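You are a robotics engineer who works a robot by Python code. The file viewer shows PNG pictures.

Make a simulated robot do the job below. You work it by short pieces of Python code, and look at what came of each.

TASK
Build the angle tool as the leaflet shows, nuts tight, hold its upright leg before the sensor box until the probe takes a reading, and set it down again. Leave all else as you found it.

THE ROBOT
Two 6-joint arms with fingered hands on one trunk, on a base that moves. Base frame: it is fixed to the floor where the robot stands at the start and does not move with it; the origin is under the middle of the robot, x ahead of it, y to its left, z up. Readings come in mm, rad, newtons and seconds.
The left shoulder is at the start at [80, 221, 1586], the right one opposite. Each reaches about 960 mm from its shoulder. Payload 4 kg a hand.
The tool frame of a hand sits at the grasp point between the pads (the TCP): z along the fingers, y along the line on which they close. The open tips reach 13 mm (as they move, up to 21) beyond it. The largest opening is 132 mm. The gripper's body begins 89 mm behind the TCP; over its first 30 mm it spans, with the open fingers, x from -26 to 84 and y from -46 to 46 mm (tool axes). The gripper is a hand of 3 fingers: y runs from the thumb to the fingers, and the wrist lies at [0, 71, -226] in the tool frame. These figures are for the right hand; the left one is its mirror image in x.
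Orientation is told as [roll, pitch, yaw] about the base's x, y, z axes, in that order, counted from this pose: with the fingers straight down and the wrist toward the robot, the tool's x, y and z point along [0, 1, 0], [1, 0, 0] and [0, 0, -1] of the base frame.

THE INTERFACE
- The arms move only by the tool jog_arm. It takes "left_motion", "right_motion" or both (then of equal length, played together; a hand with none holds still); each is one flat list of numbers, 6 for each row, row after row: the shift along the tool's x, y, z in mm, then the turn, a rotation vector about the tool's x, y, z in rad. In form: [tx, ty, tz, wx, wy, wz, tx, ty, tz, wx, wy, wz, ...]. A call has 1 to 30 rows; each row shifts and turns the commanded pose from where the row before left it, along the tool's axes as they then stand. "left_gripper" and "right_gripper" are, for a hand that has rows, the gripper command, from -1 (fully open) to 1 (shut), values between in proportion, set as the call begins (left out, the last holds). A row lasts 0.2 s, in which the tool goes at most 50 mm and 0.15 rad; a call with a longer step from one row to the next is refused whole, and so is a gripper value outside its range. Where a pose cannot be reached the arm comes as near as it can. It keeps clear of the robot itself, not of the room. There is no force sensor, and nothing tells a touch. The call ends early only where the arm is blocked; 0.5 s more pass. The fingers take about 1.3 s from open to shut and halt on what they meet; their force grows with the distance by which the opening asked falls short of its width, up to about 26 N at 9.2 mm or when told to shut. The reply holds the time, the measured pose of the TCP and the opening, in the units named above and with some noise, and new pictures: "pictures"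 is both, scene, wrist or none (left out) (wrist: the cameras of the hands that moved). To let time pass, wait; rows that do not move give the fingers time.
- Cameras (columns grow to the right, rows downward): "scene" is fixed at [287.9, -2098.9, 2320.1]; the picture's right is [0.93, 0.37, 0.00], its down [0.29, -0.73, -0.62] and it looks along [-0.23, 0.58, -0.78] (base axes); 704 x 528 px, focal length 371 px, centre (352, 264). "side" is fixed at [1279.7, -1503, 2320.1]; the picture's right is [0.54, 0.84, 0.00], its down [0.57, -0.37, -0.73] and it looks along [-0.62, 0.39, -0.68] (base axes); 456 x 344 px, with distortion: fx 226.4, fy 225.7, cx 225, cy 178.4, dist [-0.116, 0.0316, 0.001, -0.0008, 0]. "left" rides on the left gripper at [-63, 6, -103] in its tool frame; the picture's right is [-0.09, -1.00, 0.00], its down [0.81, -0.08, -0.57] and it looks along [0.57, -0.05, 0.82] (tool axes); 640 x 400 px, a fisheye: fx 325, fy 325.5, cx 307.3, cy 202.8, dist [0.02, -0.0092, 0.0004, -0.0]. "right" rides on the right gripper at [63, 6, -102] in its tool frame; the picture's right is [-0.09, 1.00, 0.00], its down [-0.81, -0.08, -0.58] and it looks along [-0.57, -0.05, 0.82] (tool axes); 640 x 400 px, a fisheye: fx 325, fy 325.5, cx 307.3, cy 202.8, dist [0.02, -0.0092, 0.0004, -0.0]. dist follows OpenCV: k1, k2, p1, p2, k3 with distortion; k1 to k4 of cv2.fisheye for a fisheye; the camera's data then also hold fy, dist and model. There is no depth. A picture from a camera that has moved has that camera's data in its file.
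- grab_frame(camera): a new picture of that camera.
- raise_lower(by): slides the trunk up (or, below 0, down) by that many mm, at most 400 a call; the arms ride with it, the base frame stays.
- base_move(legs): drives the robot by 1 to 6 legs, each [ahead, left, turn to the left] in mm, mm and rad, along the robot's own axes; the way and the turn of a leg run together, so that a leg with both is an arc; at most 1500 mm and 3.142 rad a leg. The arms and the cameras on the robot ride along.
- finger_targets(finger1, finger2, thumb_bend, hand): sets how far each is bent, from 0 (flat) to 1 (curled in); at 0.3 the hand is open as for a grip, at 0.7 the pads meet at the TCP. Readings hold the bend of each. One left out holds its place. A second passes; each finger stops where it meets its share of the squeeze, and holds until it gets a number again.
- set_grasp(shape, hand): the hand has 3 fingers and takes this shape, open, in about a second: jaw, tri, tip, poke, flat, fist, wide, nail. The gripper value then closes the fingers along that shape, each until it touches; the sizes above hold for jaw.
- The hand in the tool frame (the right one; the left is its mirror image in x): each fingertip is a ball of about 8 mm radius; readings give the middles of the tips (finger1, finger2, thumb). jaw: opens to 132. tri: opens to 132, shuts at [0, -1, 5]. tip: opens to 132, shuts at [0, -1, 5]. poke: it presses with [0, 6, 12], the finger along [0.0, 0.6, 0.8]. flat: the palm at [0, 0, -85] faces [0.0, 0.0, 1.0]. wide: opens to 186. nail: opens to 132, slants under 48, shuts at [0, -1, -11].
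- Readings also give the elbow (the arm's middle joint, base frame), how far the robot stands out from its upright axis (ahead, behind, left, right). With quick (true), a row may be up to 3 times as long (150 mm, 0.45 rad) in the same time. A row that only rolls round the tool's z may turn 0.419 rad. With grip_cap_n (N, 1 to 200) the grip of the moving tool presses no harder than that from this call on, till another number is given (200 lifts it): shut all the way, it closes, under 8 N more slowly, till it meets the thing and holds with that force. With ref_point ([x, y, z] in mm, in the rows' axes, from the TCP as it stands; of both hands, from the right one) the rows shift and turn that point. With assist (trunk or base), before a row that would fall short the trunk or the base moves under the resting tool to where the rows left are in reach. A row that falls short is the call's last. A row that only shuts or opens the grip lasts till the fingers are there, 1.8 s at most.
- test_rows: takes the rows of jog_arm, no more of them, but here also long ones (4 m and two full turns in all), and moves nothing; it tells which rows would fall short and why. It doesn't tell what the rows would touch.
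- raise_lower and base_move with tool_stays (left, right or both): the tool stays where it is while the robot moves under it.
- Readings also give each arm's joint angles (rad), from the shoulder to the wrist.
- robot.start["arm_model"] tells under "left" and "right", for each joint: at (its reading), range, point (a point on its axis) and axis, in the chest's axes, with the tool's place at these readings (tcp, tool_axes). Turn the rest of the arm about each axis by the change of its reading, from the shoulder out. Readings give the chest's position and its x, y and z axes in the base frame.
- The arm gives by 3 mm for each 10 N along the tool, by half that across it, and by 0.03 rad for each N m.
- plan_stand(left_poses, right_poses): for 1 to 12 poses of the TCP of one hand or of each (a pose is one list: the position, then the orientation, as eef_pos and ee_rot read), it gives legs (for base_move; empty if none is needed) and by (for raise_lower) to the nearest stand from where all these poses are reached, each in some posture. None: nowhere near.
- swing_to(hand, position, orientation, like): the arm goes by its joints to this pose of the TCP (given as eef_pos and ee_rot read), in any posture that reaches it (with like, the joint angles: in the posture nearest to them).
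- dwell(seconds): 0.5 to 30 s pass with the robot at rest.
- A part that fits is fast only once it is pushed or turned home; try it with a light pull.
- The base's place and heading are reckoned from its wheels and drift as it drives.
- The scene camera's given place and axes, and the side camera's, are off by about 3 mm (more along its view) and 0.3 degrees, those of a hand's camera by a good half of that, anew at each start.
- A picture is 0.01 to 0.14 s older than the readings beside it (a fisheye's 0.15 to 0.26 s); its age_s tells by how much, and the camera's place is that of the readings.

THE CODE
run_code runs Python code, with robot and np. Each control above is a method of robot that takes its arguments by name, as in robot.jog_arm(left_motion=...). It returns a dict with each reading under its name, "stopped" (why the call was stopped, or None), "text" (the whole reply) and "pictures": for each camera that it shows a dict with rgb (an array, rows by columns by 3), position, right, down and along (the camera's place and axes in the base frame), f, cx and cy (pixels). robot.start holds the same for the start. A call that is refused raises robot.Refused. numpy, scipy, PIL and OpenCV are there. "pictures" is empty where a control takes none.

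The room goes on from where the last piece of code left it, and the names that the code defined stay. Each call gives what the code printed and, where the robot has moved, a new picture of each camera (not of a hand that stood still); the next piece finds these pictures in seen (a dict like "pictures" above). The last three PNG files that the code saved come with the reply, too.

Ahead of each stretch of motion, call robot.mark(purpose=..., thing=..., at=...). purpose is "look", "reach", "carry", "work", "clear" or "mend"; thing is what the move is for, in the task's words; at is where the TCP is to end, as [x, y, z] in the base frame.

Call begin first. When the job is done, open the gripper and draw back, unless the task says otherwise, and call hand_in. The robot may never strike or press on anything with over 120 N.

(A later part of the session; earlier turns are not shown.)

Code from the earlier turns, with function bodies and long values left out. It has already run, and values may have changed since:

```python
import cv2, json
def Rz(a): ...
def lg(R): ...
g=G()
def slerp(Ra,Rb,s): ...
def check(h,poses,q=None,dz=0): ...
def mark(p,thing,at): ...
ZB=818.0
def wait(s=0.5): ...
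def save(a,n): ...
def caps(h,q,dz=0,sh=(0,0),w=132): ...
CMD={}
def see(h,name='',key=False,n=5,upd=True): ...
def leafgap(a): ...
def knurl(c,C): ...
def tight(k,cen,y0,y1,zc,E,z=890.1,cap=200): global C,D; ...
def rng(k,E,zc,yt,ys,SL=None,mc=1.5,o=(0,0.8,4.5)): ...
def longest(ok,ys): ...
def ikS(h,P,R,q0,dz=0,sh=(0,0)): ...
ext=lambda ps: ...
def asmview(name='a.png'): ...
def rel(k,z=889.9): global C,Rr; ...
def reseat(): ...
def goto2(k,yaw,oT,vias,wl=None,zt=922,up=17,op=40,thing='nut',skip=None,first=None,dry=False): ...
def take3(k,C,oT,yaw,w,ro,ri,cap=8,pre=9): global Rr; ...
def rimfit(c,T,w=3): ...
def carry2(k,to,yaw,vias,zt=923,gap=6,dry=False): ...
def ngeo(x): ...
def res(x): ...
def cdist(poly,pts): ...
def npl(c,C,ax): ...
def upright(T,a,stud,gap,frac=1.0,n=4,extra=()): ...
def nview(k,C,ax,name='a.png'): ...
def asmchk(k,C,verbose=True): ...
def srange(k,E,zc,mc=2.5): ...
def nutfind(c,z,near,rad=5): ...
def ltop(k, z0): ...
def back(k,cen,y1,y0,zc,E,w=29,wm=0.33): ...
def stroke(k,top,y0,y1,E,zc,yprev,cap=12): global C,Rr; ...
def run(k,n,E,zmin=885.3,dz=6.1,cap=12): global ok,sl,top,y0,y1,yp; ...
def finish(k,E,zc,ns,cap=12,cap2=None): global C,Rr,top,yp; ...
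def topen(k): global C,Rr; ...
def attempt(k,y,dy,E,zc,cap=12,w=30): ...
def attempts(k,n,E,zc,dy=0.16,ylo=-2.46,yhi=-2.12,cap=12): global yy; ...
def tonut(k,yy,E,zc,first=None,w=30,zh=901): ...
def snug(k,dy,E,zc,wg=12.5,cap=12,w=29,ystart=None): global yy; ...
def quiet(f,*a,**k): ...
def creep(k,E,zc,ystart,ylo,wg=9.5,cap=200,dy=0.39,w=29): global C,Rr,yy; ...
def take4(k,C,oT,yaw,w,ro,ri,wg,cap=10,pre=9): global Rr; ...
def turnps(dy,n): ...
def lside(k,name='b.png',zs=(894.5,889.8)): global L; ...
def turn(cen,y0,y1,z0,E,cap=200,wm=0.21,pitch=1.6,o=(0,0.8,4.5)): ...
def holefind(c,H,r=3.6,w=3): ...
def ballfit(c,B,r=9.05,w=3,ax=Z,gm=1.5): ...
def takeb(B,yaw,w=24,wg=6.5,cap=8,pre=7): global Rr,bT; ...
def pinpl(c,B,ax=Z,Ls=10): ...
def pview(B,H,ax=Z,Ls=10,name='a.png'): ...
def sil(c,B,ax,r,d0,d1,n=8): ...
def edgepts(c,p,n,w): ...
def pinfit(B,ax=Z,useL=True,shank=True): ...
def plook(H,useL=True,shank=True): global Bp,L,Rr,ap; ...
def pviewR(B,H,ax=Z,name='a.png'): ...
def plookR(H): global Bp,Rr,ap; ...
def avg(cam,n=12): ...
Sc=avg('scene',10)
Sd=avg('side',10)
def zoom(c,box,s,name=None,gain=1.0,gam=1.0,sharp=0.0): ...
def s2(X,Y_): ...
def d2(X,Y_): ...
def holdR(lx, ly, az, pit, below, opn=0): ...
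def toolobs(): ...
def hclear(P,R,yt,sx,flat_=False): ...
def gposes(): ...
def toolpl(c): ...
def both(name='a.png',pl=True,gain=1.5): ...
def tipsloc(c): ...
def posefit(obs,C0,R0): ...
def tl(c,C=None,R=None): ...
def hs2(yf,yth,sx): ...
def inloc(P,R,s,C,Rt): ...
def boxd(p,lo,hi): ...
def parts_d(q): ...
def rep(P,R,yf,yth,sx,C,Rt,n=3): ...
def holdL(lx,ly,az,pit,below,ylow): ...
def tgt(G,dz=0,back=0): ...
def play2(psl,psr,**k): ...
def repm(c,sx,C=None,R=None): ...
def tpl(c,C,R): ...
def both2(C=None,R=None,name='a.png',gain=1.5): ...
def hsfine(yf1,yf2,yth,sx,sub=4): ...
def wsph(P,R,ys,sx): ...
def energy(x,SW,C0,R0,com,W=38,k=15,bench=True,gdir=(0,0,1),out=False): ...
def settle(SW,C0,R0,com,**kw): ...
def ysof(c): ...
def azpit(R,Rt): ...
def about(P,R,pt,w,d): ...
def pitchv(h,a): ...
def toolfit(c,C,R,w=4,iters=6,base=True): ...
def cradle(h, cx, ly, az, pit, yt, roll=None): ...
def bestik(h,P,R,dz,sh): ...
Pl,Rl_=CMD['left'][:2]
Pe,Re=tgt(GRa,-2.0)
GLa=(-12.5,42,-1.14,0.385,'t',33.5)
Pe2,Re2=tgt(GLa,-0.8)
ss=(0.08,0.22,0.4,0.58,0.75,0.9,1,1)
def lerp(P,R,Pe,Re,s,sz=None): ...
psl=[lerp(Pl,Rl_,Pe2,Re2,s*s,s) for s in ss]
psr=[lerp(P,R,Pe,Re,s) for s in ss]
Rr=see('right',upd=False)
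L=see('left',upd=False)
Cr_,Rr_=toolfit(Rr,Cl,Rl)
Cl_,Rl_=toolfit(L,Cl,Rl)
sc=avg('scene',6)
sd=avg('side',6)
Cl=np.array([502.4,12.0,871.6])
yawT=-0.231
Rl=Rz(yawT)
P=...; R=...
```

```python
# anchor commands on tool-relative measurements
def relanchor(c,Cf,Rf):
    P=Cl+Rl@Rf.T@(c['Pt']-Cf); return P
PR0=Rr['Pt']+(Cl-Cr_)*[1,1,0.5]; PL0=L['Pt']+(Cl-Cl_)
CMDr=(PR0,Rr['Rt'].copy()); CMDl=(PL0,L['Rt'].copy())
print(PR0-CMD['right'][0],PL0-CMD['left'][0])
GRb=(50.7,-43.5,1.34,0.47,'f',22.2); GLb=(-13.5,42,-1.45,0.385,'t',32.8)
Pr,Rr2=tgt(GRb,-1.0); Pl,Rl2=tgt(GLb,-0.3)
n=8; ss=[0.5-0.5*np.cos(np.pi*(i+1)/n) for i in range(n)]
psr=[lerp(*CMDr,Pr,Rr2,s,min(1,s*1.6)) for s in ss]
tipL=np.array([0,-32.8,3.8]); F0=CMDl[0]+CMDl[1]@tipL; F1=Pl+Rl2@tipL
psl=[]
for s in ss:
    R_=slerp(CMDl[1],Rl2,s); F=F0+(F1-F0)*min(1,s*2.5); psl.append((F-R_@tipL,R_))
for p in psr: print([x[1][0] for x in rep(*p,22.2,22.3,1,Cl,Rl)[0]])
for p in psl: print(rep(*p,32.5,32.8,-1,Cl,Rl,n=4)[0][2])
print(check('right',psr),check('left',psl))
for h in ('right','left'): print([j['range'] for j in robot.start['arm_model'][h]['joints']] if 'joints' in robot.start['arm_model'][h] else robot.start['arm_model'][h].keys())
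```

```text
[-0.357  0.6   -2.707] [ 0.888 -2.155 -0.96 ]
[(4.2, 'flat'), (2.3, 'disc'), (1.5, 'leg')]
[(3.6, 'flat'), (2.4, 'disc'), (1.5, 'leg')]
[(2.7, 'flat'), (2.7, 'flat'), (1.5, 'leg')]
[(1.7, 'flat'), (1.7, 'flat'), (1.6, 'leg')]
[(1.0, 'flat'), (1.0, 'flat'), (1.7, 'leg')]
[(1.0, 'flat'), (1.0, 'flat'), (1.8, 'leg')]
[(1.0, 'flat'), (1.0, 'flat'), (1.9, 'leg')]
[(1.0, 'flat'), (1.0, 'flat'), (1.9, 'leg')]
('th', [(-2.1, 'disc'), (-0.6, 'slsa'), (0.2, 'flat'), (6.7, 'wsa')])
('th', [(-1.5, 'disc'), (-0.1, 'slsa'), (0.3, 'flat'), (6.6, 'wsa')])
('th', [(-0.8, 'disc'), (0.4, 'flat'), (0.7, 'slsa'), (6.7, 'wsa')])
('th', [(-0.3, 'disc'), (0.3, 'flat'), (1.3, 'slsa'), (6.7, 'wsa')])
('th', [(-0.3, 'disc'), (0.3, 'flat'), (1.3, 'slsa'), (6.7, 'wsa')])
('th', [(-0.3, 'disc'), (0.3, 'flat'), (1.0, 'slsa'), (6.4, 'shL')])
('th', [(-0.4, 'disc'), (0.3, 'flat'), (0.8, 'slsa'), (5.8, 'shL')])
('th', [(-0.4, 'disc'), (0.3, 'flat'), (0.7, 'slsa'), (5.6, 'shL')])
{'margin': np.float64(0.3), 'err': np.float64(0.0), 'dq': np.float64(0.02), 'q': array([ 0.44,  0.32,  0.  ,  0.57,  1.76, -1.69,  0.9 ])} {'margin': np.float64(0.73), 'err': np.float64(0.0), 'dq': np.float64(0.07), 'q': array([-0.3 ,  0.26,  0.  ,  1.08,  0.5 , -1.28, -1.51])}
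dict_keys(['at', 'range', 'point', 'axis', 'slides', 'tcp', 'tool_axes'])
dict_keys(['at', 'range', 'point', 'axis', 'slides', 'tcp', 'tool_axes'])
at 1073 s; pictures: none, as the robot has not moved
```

```python
ql=check('left',psl)['q']
for a,b,r in caps('left',ql,w=48):
    pts=np.c_[np.linspace(a,b,10),np.full(10,r)]
    try: print(a.round(),b.round(),r,round(leafgap(pts),1), 'bench',round(float((pts[:,2]-r-ZB).min()),1))
    except Exception as e: print(a.round(),b.round(),r,'-')
```

```text
[  79.  363. 1507.] [ 207.  324. 1155.] 60 449.1 bench 273.8
[ 207.  324. 1155.] [ 517.  229. 1040.] 50 134.4 bench 169.0
[ 517.  229. 1040.] [512. 186. 946.] 48 92.0 bench 76.9
[512. 186. 946.] [507. 144. 929.] 48 87.1 bench 59.9
[449. 158. 938.] [471. 179. 948.] 28 148.0 bench 89.3
[506. 128. 955.] [499.  68. 957.] 24 125.9 bench 109.8
[499.  68. 957.] [495.  32. 919.] 22 -
[508. 151. 899.] [504. 110. 855.] 14 86.4 bench 20.3
[504. 110. 855.] [498.  57. 858.] 11 89.4 bench 23.3
at 1073 s; pictures: none, as the robot has not moved
```

```python
CMD['right']=(*CMDr,0.); CMD['left']=(*CMDl,0.)
mark('mend','angle tool (deeper two-hand hold under the flat)',Pr)
play2(psl,psr)
Rr=see('right',upd=False); L=see('left',upd=False)
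Cr_,Rr_=toolfit(Rr,Cl,Rl); Cl_,Rl_=toolfit(L,Cl,Rl)
print(Cr_.round(1),lg(Rr_).round(3)); print(Cl_.round(1),lg(Rl_).round(3))
print('tips R',tl(Rr,Cr_,Rr_),azpit(Rr['Rt'],Rr_)); print('tips L',tl(L,Cl_,Rl_),azpit(L['Rt'],Rl_))
print(repm(Rr,1,Cr_,Rr_)); print(repm(L,-1,Cl_,Rl_))
both2(Cl,Rl,'a.png')
```

```text
left 1074.9 e [ 1.8  0.5 -0.2] [-0.002 -0.006  0.008] [[-12.1, 31.9, 4.8], [12.3, 33.2, 5.4], [-0.5, -34.5, 4.0]] None
right 1074.9 e [ 0.4 -4.1  0. ] [ 0.001 -0.006 -0.005] [[11.7, 22.1, 6.5], [-11.6, 22.2, 4.9], [0.5, -18.4, 2.6]] None
loc  66 rms 0.23 Pt [545.48 -39.55 880.92] d [0.82 0.79 0.28] rpy [ 0.01   1.105 -2.029]
loc  18 rms 0.48 Pt [499.92  48.13 889.98] d [-0.52  0.65 -0.12] rpy [ 0.015 -1.187 -1.687]
[504.2  11.  872.6] [ 0.011  0.016 -0.257]
[503.6  16.6 871.6] [ 0.    -0.008 -0.258]
tips R [[63.7, -45.1, -12.8], [40.6, -41.6, -12.7], [55.0, -28.0, 24.8]] (1.349, 0.471)
tips L [[-20.8, 11.6, 46.2], [3.5, 14.3, 47.1], [-13.4, 38.6, -15.1]] (-1.416, 0.383)
[('f1', [(-0.1, 'flat'), (4.7, 'leg'), (13.5, 'disc')]), ('f2', [(0.6, 'flat'), (3.0, 'slsc'), (3.2, 'disc')]), ('th', [(2.3, 'leg'), (8.7, 'sc'), (15.7, 'flat')])]
[('f1', [(20.8, 'sa'), (29.6, 'sd'), (35.7, 'wsa')]), ('f2', [(24.6, 'sb'), (27.3, 'sa'), (36.0, 'sc')]), ('th', [(-2.1, 'disc'), (-0.6, 'slsa'), (0.9, 'flat')])]
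at 1075 s; pictures: scene, right, left, side, a.png
```

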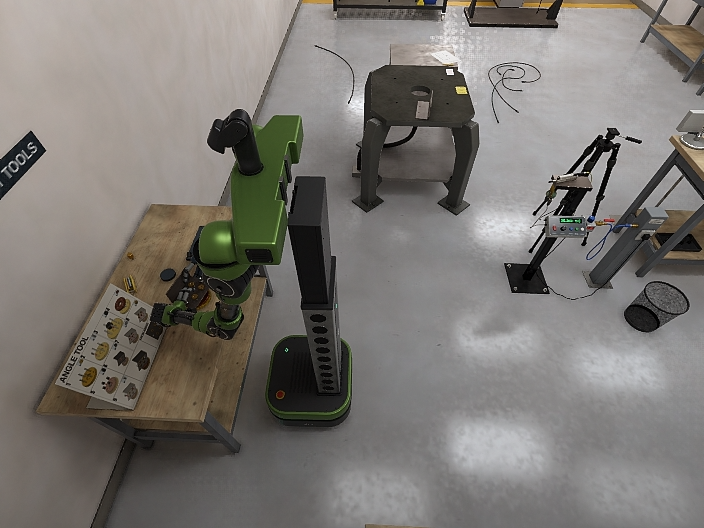

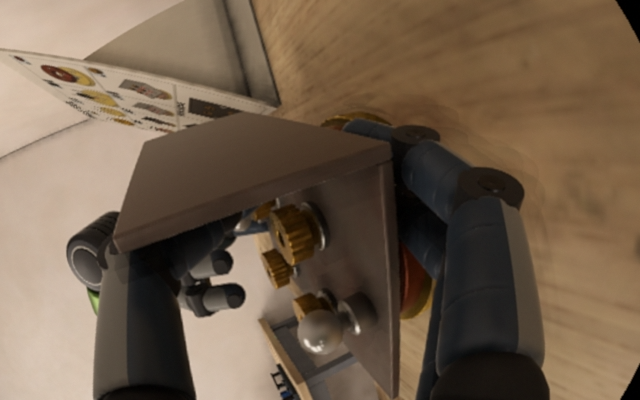

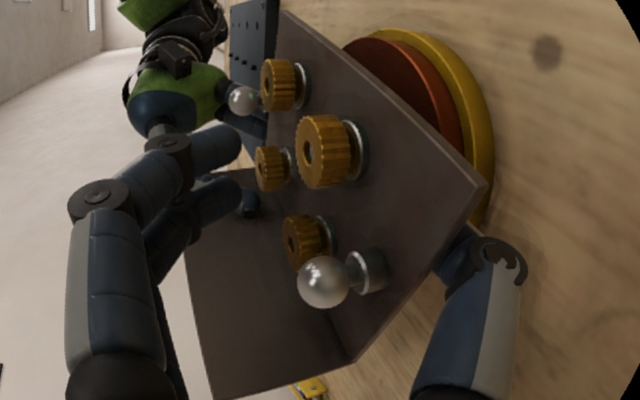

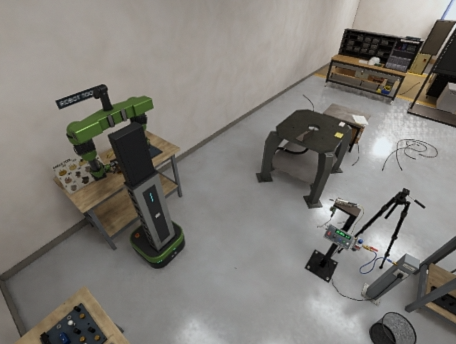

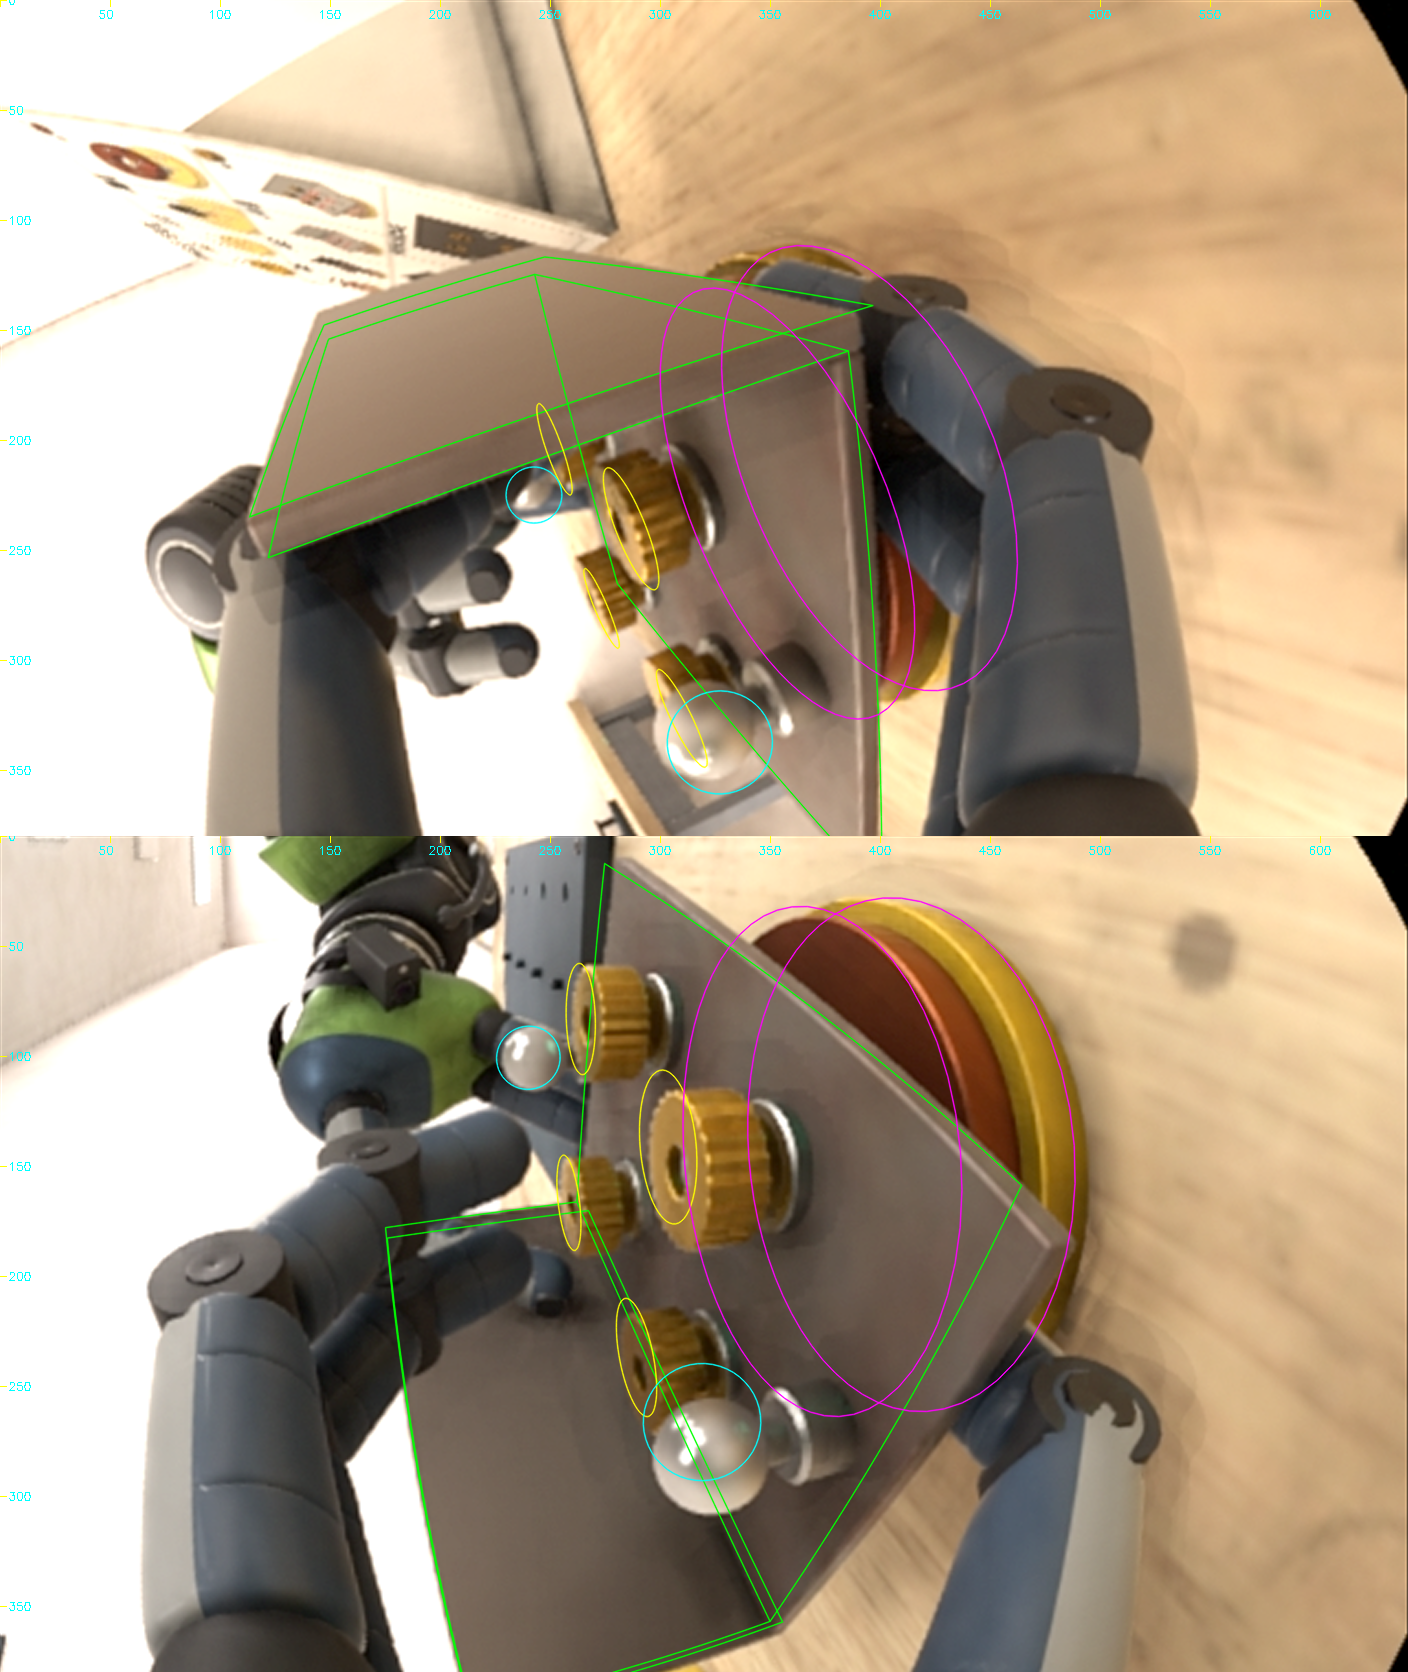

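```python
Cl=np.array([503.9,13.8,871.6]); yawT=-0.2575; Rl=Rz(yawT)
n=9; ss=[0.5-0.5*np.cos(np.pi*(i+1)/n) for i in range(n)]
Pr,Rr2=CMD['right'][:2]; Pl,Rl2=CMD['left'][:2]
HOLD0={'right':(Pr.copy(),Rr2.copy()),'left':(Pl.copy(),Rl2.copy())}
psr=[(Pr+[0,0,25*s],Rr2) for s in ss]; psl=[(Pl+[0,0,23*s],Rl2) for s in ss]
mark('carry','angle tool (lift off the bench)',psr[-1][0])
play2(psl,psr)
Rr=see('right',upd=False); L=see('left',upd=False)
Ch=Cl+[0,0,13]; 
both2(Ch,Rl,'a.png')
```

```text
left 1077.3 e [ 0.1  0.1 -1.8] [-0.002  0.005 -0.005] [[-12.1, 31.9, 4.8], [12.3, 33.2, 5.4], [-0.5, -34.5, 4.0]] None
right 1077.3 e [ 1.5 -1.4 -2.9] [ 0.006 -0.003 -0.003] [[12.8, 31.6, 6.8], [-12.2, 30.1, 5.8], [0.3, -22.9, 4.4]] None
loc  78 rms 0.26 Pt [546.64 -37.49 902.74] d [ 1.43  0.47 -0.39] rpy [ 0.002  1.107 -2.035]
loc  70 rms 0.36 Pt [497.93  48.07 911.49] d [-0.15  0.85  0.51] rpy [-0.013 -1.188 -1.673]
at 1077 s; pictures: scene, right, left, side, a.png
```

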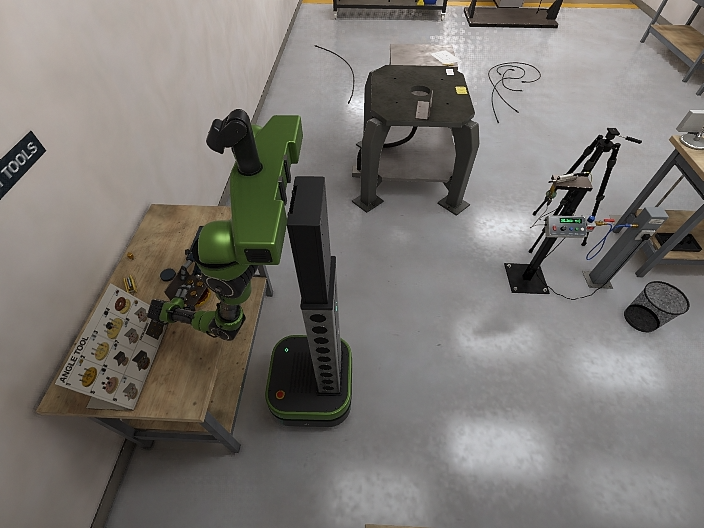

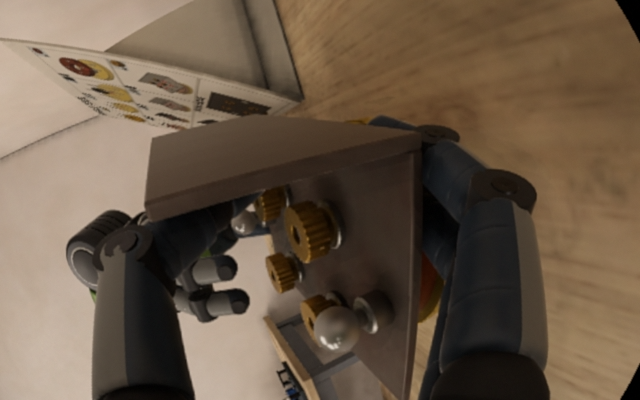

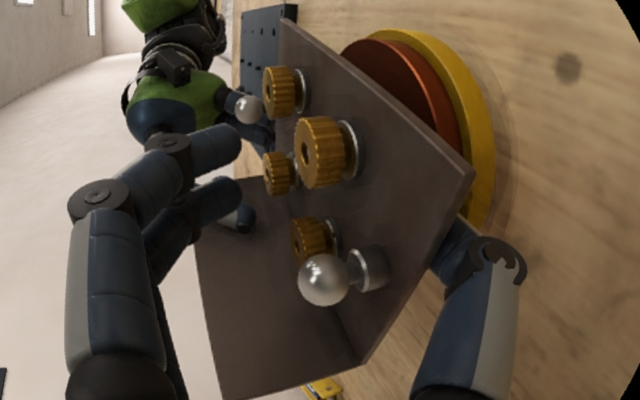

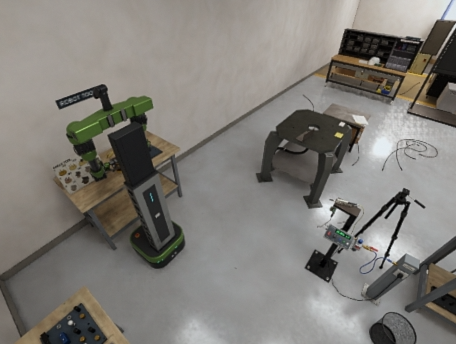

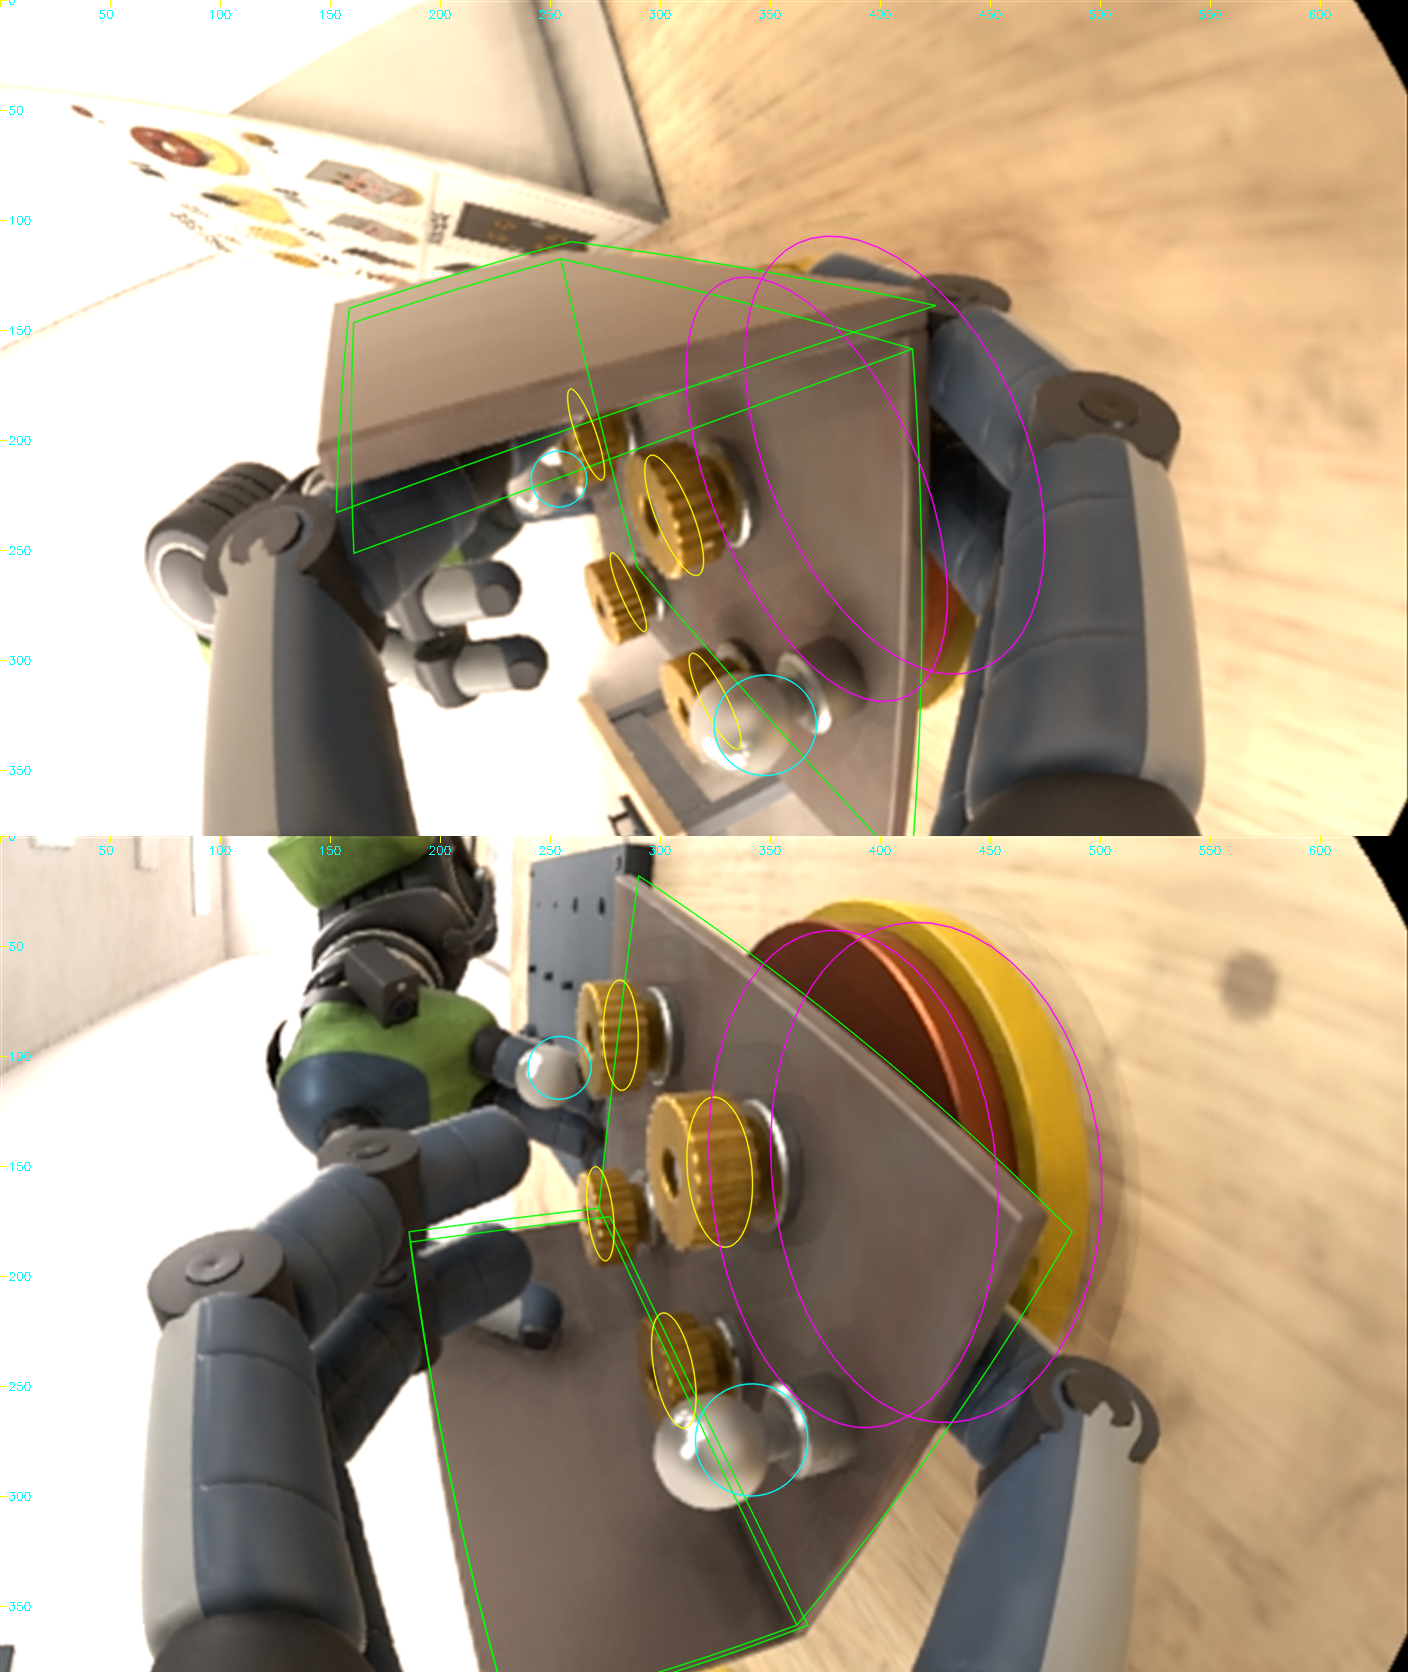

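```python
obs=[(Rr,'to_near',(145.5,202)),(Rr,'to_far',(152.7,138.6)),(Rr,'o_near',(420,132)),(Rr,'bR',(335,327)),(Rr,'bL',(244,221)),(Rr,'nsc',(298.6,236)),(Rr,'nsa',(272.7,274)),
(L,'f_far',(463.6,173.6)),(L,'f_near',(279.5,17.7)),(L,'bL',(322.7,280.5)),(L,'bR',(248.6,109)),(L,'nsa',(304.5,152.7)),(L,'nsd',(268,92.7))]
Ch,Rh=posefit([(c,k,np.array(uv)) for c,k,uv in obs],Ch,Rl); print(Ch.round(1),lg(Rl.T@Rh).round(3))
def state(Ch,Rh,pic=True):
    Cr_,Rr_=toolfit(Rr,Ch,Rh); Cl_,Rl_=toolfit(L,Ch,Rh)
    print('R fit',Cr_.round(1),lg(Rl.T@Rr_).round(3)); print('L fit',Cl_.round(1),lg(Rl.T@Rl_).round(3))
    print('tips R',tl(Rr,Cr_,Rr_),azpit(Rr['Rt'],Rr_)); print('tips L',tl(L,Cl_,Rl_),azpit(L['Rt'],Rl_))
    print(repm(Rr,1,Cr_,Rr_)); print(repm(L,-1,Cl_,Rl_))
    C=(Cr_+Cl_)/2; R=slerp(Rr_,Rl_,0.5); t=np.linspace(0,2*np.pi,73); rim=C+np.c_[65*np.cos(t),65*np.sin(t),np.full(73,-50.4)]@R.T
    print('lowest rim above bench',round(rim[:,2].min()-ZB,1),'at',round(t[rim[:,2].argmin()],2))
    if pic: both2(C,R,'a.png')
    return C,R,(Cr_,Rr_),(Cl_,Rl_)
Ch,Rh,FR,FL=state(Ch,Rh)
```

```text
res [ 2.   0.4  0.8  0.6 -2.   0.5  1.5  1.3  0.   1.2 -2.2 -2.8  0.8  0.1 -1.1  0.3 -1.1  2.1  0.6 -1.2 -0.8  0.9  0.4  1.5  0.   0.7]
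[503.5  15.4 890.5] [0.026 0.067 0.03 ]
R fit [504.1  13.3 891.5] [0.029 0.073 0.025]
L fit [503.6  15.8 890.6] [0.029 0.061 0.03 ]
tips R [[64.9, -50.9, -13.9], [40.5, -45.3, -14.0], [54.3, -24.9, 34.6]] (1.299, 0.474)
tips L [[-25.7, 14.0, 46.9], [-1.4, 15.8, 49.1], [-13.7, 38.8, -14.7]] (-1.438, 0.345)
[('f1', [(-0.3, 'flat'), (5.6, 'leg'), (16.0, 'disc')]), ('f2', [(-0.6, 'flat'), (4.0, 'disc'), (6.0, 'slsc')]), ('th', [(3.1, 'leg'), (14.1, 'sc'), (26.3, 'flat')])]
[('f1', [(21.2, 'sa'), (31.7, 'sd'), (36.0, 'wsa')]), ('f2', [(26.6, 'sa'), (28.1, 'sb'), (36.9, 'ballL')]), ('th', [(-2.4, 'disc'), (-0.6, 'slsa'), (1.5, 'flat')])]
lowest rim above bench 14.9 at 5.85
at 1077 s; pictures: a.png
```

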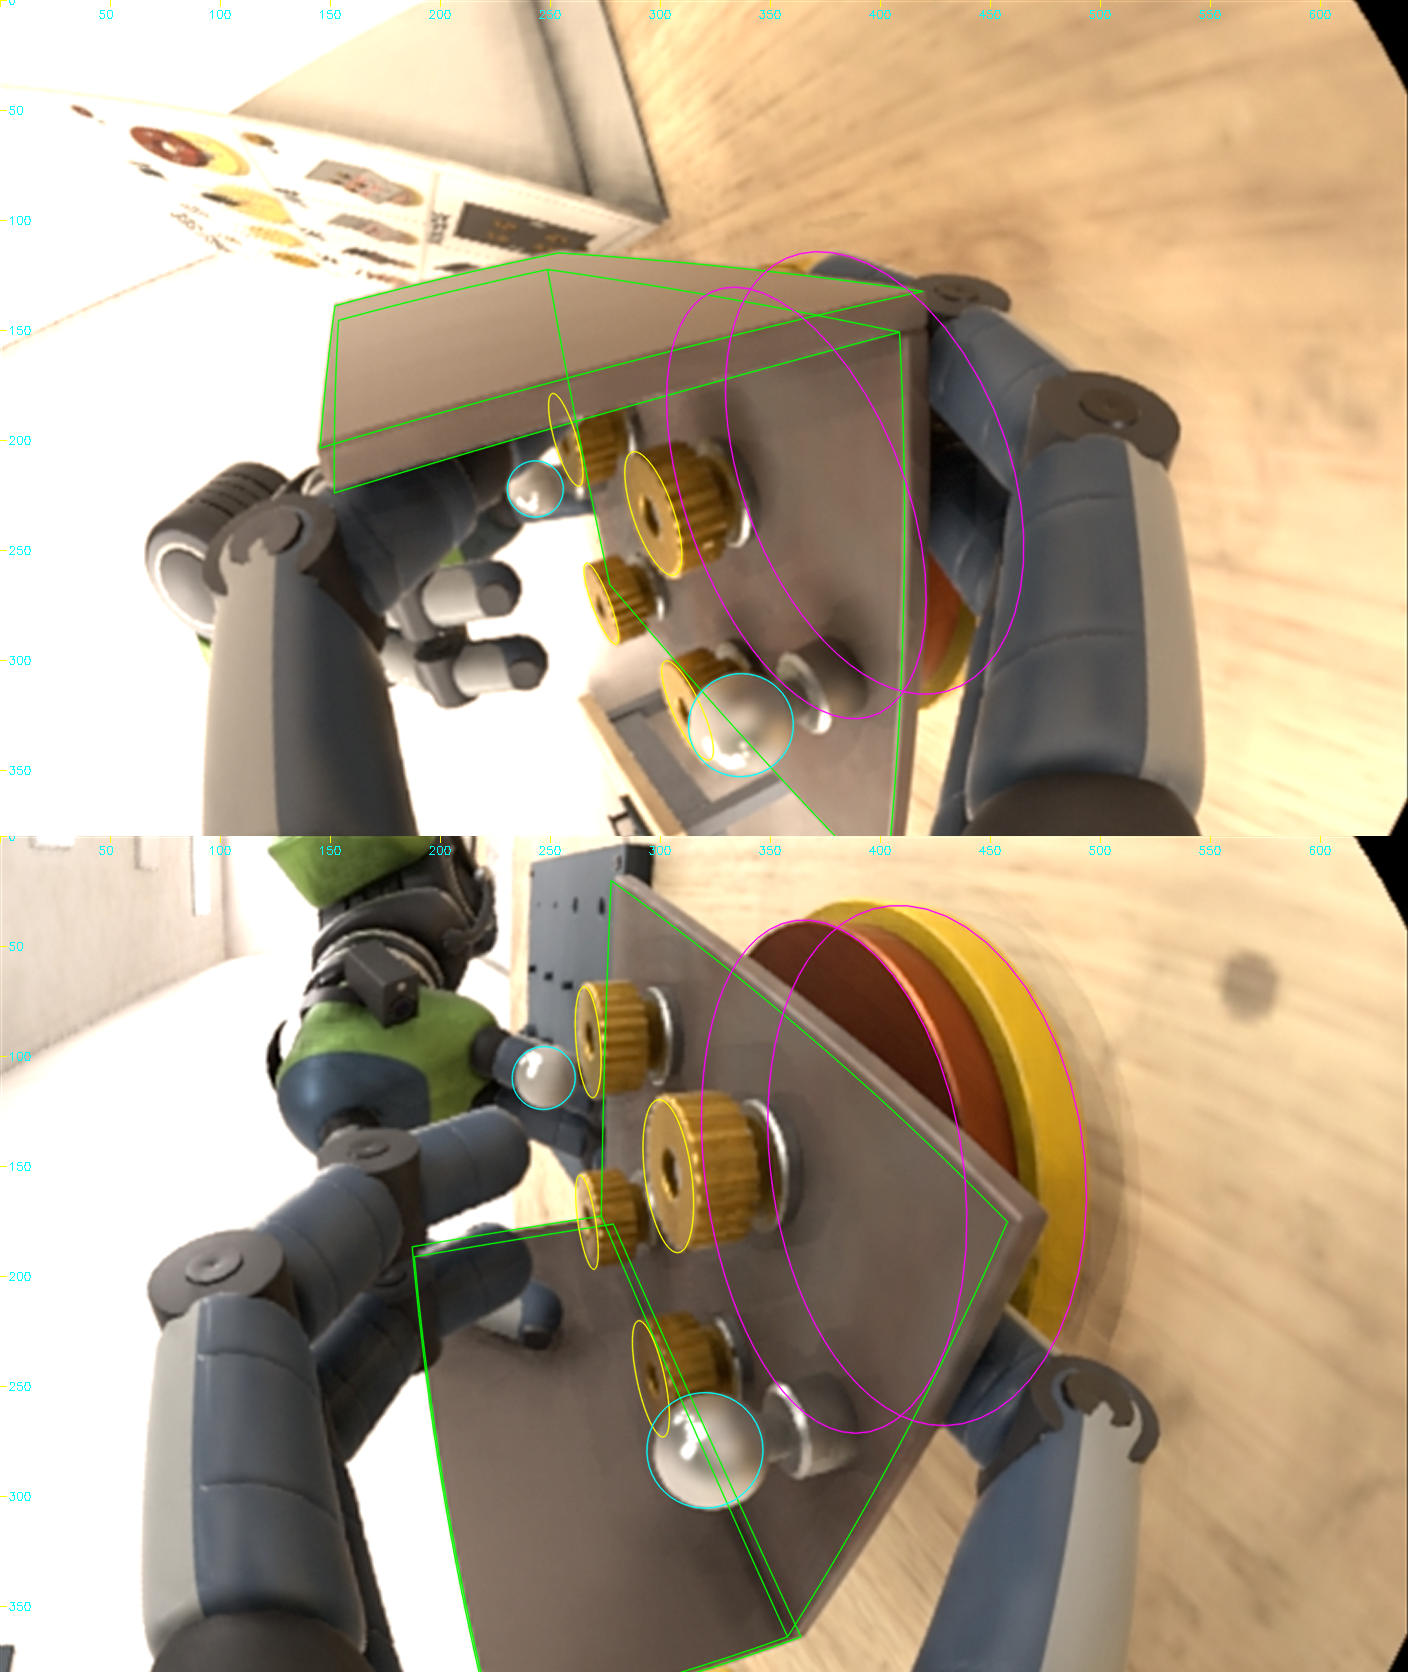

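```python
def relp(c,F): return (c['Rt'].T@(F[0]-c['Pt'])), c['Rt'].T@F[1]
REL={'right':relp(Rr,FR),'left':relp(L,FL)}; Rr0,L0=Rr,L
wait(3.0)
print(g.r['right_fingertips'],g.r['left_fingertips'])
Rr=see('right',upd=False); L=see('left',upd=False)
Ch,Rh,FR,FL=state(Ch,Rh,False)
for h,c,F in (('right',Rr,FR),('left',L,FL)):
    p,R=relp(c,F); print(h,(p-REL[h][0]).round(2),lg(REL[h][1].T@R).round(4))
d=lambda a,b:np.clip(128+2*(a['rgb'].astype(float)-b['rgb']),0,255).astype(np.uint8)
save(np.vstack([d(Rr,Rr0),d(L,L0)]),'b.png')
```

```text
[[12.8, 31.6, 6.8], [-12.2, 30.1, 5.8], [0.3, -22.9, 4.4]] [[-12.1, 31.9, 4.8], [12.3, 33.2, 5.4], [-0.2, -33.2, 3.4]]
loc  85 rms 0.26 Pt [546.47 -37.27 902.53] d [ 1.39  0.49 -0.46] rpy [ 0.001  1.106 -2.035]
loc  73 rms 0.38 Pt [498.14  47.78 911.35] d [-0.55  1.53  0.37] rpy [-0.016 -1.183 -1.669]
R fit [504.3  13.  891.9] [0.029 0.087 0.026]
L fit [503.8  15.3 890.9] [0.033 0.077 0.033]
tips R [[64.7, -50.6, -13.6], [40.3, -45.0, -14.1], [53.4, -24.6, 34.6]] (1.291, 0.472)
tips L [[-26.4, 14.3, 45.9], [-2.1, 16.0, 48.5], [-13.2, 39.2, -14.0]] (-1.435, 0.344)
[('f1', [(-0.5, 'flat'), (5.4, 'leg'), (15.8, 'disc')]), ('f2', [(-0.6, 'flat'), (3.9, 'disc'), (5.7, 'slsc')]), ('th', [(4.0, 'leg'), (13.6, 'sc'), (26.4, 'flat')])]
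[('f1', [(20.2, 'sa'), (31.1, 'sd'), (35.1, 'wsa')]), ('f2', [(25.8, 'sa'), (27.8, 'sb'), (36.4, 'ballL')]), ('th', [(-2.5, 'disc'), (-0.5, 'slsa'), (1.0, 'flat')])]
lowest rim above bench 14.4 at 5.93
right [ 0.51 -0.5  -0.49] [0.001 0.014 0.   ]
left [0.04 0.64 0.05] [-0.001  0.014  0.002]
at 1080 s; pictures: scene, side, b.png
```

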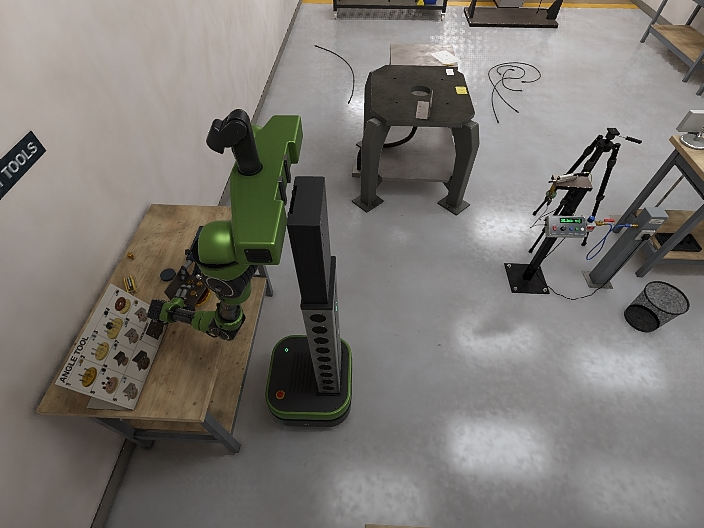

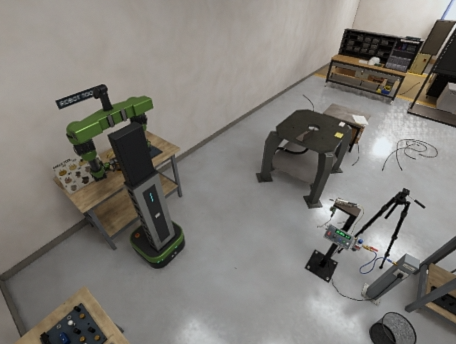

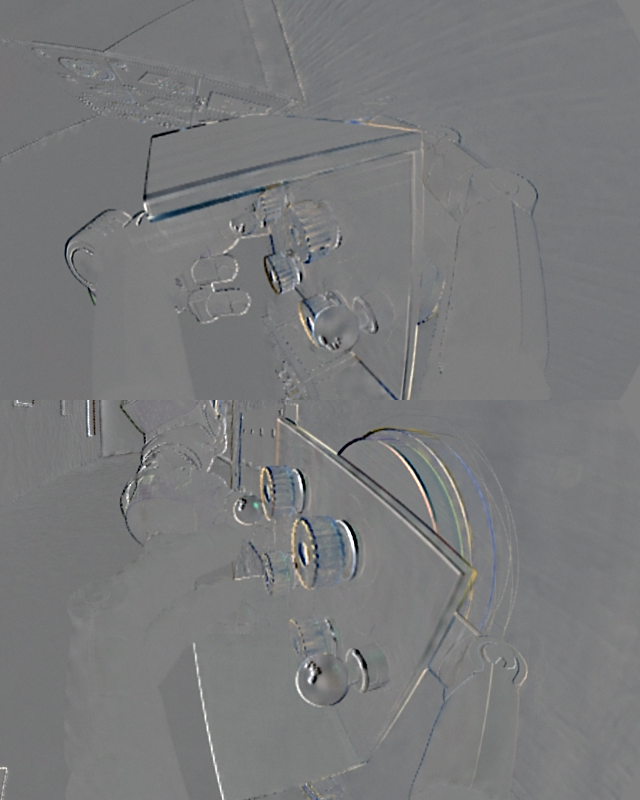

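```python
def track(pic=False,bench=True):
    global Rr,L,Ch,Rh,FR,FL
    if bench: Rr=see('right',upd=False); L=see('left',upd=False)
    Ch,Rh,FR,FL=state(Ch,Rh,pic)
    for h,c,F in (('right',Rr,FR),('left',L,FL)):
        p,R=relp(c,F); print('  rel',h,(p-REL[h][0]).round(2),lg(REL[h][1].T@R).round(4))
for i in range(2):
    wait(3.0); print(g.r['time'],g.r['right_fingertips'],g.r['left_fingertips']); track()
```

```text
1083.3 [[12.8, 32.5, 7.0], [-12.2, 30.1, 5.8], [0.3, -22.9, 4.4]] [[-12.1, 31.9, 4.8], [12.3, 33.2, 5.4], [-0.2, -33.2, 3.4]]
loc  91 rms 0.25 Pt [546.47 -37.19 902.5 ] d [ 1.38  0.56 -0.43] rpy [ 0.     1.107 -2.035]
loc  76 rms 0.38 Pt [498.14  47.64 911.29] d [-0.54  1.43  0.26] rpy [-0.015 -1.183 -1.67 ]
R fit [504.4  12.8 892. ] [0.028 0.091 0.028]
L fit [503.9  15.1 890.9] [0.031 0.081 0.036]
tips R [[64.5, -50.6, -14.4], [40.1, -44.8, -14.1], [53.1, -24.4, 34.7]] (1.288, 0.469)
tips L [[-26.6, 14.3, 45.7], [-2.4, 16.0, 48.4], [-13.2, 39.4, -14.1]] (-1.436, 0.345)
[('f1', [(0.0, 'flat'), (6.2, 'leg'), (15.5, 'disc')]), ('f2', [(-0.6, 'flat'), (3.7, 'disc'), (5.4, 'slsc')]), ('th', [(4.4, 'leg'), (13.4, 'sc'), (26.4, 'flat')])]
[('f1', [(20.0, 'sa'), (31.0, 'sd'), (34.9, 'wsa')]), ('f2', [(25.6, 'sa'), (27.9, 'sb'), (36.4, 'ballL')]), ('th', [(-2.5, 'disc'), (-0.4, 'slsa'), (1.1, 'flat')])]
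lowest rim above bench 14.2 at 5.93
  rel right [ 0.77 -0.41 -0.75] [-0.001  0.017  0.003]
  rel left [0.17 0.76 0.07] [-0.003  0.019  0.005]
1086.3 [[12.8, 32.5, 7.0], [-12.2, 30.1, 5.8], [0.3, -22.9, 4.4]] [[-12.1, 31.9, 4.8], [12.3, 33.2, 5.4], [-0.2, -33.2, 3.4]]
loc  90 rms 0.25 Pt [546.48 -37.07 902.44] d [ 1.43  0.55 -0.41] rpy [ 0.     1.107 -2.036]
loc  76 rms 0.40 Pt [498.13  47.56 911.31] d [-0.61  1.51  0.31] rpy [-0.015 -1.184 -1.671]
R fit [504.5  12.7 891.9] [0.027 0.092 0.03 ]
L fit [504.   15.  890.9] [0.031 0.082 0.037]
tips R [[64.3, -50.5, -14.4], [39.8, -44.6, -14.1], [52.8, -24.3, 34.8]] (1.285, 0.468)
tips L [[-26.8, 14.4, 45.8], [-2.6, 16.0, 48.5], [-13.2, 39.4, -14.0]] (-1.437, 0.345)
[('f1', [(-0.0, 'flat'), (6.2, 'leg'), (15.3, 'disc')]), ('f2', [(-0.6, 'flat'), (3.7, 'disc'), (5.1, 'slsc')]), ('th', [(4.7, 'leg'), (13.3, 'sc'), (26.5, 'flat')])]
[('f1', [(20.1, 'sa'), (31.1, 'sd'), (34.9, 'wsa')]), ('f2', [(25.6, 'sa'), (28.0, 'sb'), (36.4, 'ballL')]), ('th', [(-2.4, 'disc'), (-0.4, 'slsa'), (1.0, 'flat')])]
lowest rim above bench 14.1 at 5.93
  rel right [ 0.99 -0.32 -0.89] [-0.002  0.019  0.004]
  rel left [0.26 0.68 0.13] [-0.002  0.02   0.006]
at 1086 s; pictures: scene, side
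```

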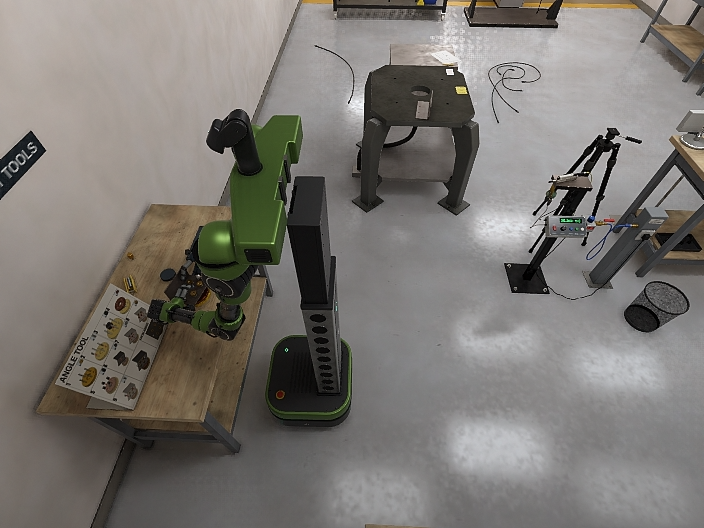

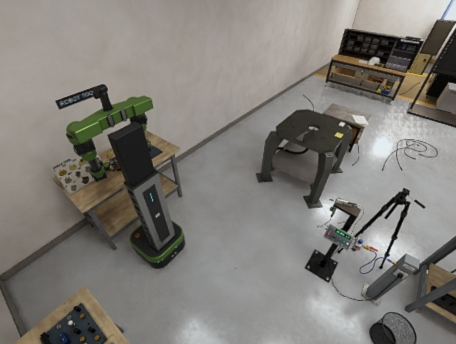

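```python
sp=robot.start['pictures']; print(sp.keys())
for k in ('left','right'):
    if k in sp: print(k,np.round(sp[k]['position']),np.round(sp[k]['along'],2))
save(np.vstack([cv2.resize(sp[k]['rgb'],None,fx=2,fy=2,interpolation=cv2.INTER_LANCZOS4) for k in ('left','right')]),'a.png')
zoom(Sc,(520,160,650,270),11,'b.png',gain=1.2,gam=0.9,sharp=0.6); zoom(Sd,(315,190,400,275),14,'c.png',gain=1.2,gam=0.9,sharp=0.8)
```

```text
dict_keys(['scene', 'right', 'left', 'side'])
left [ 447.  531. 1089.] [-0.05  0.57 -0.82]
right [ 615. -246. 1089.] [-0.06 -0.57 -0.82]
at 1086 s; pictures: a.png, b.png, c.png
```

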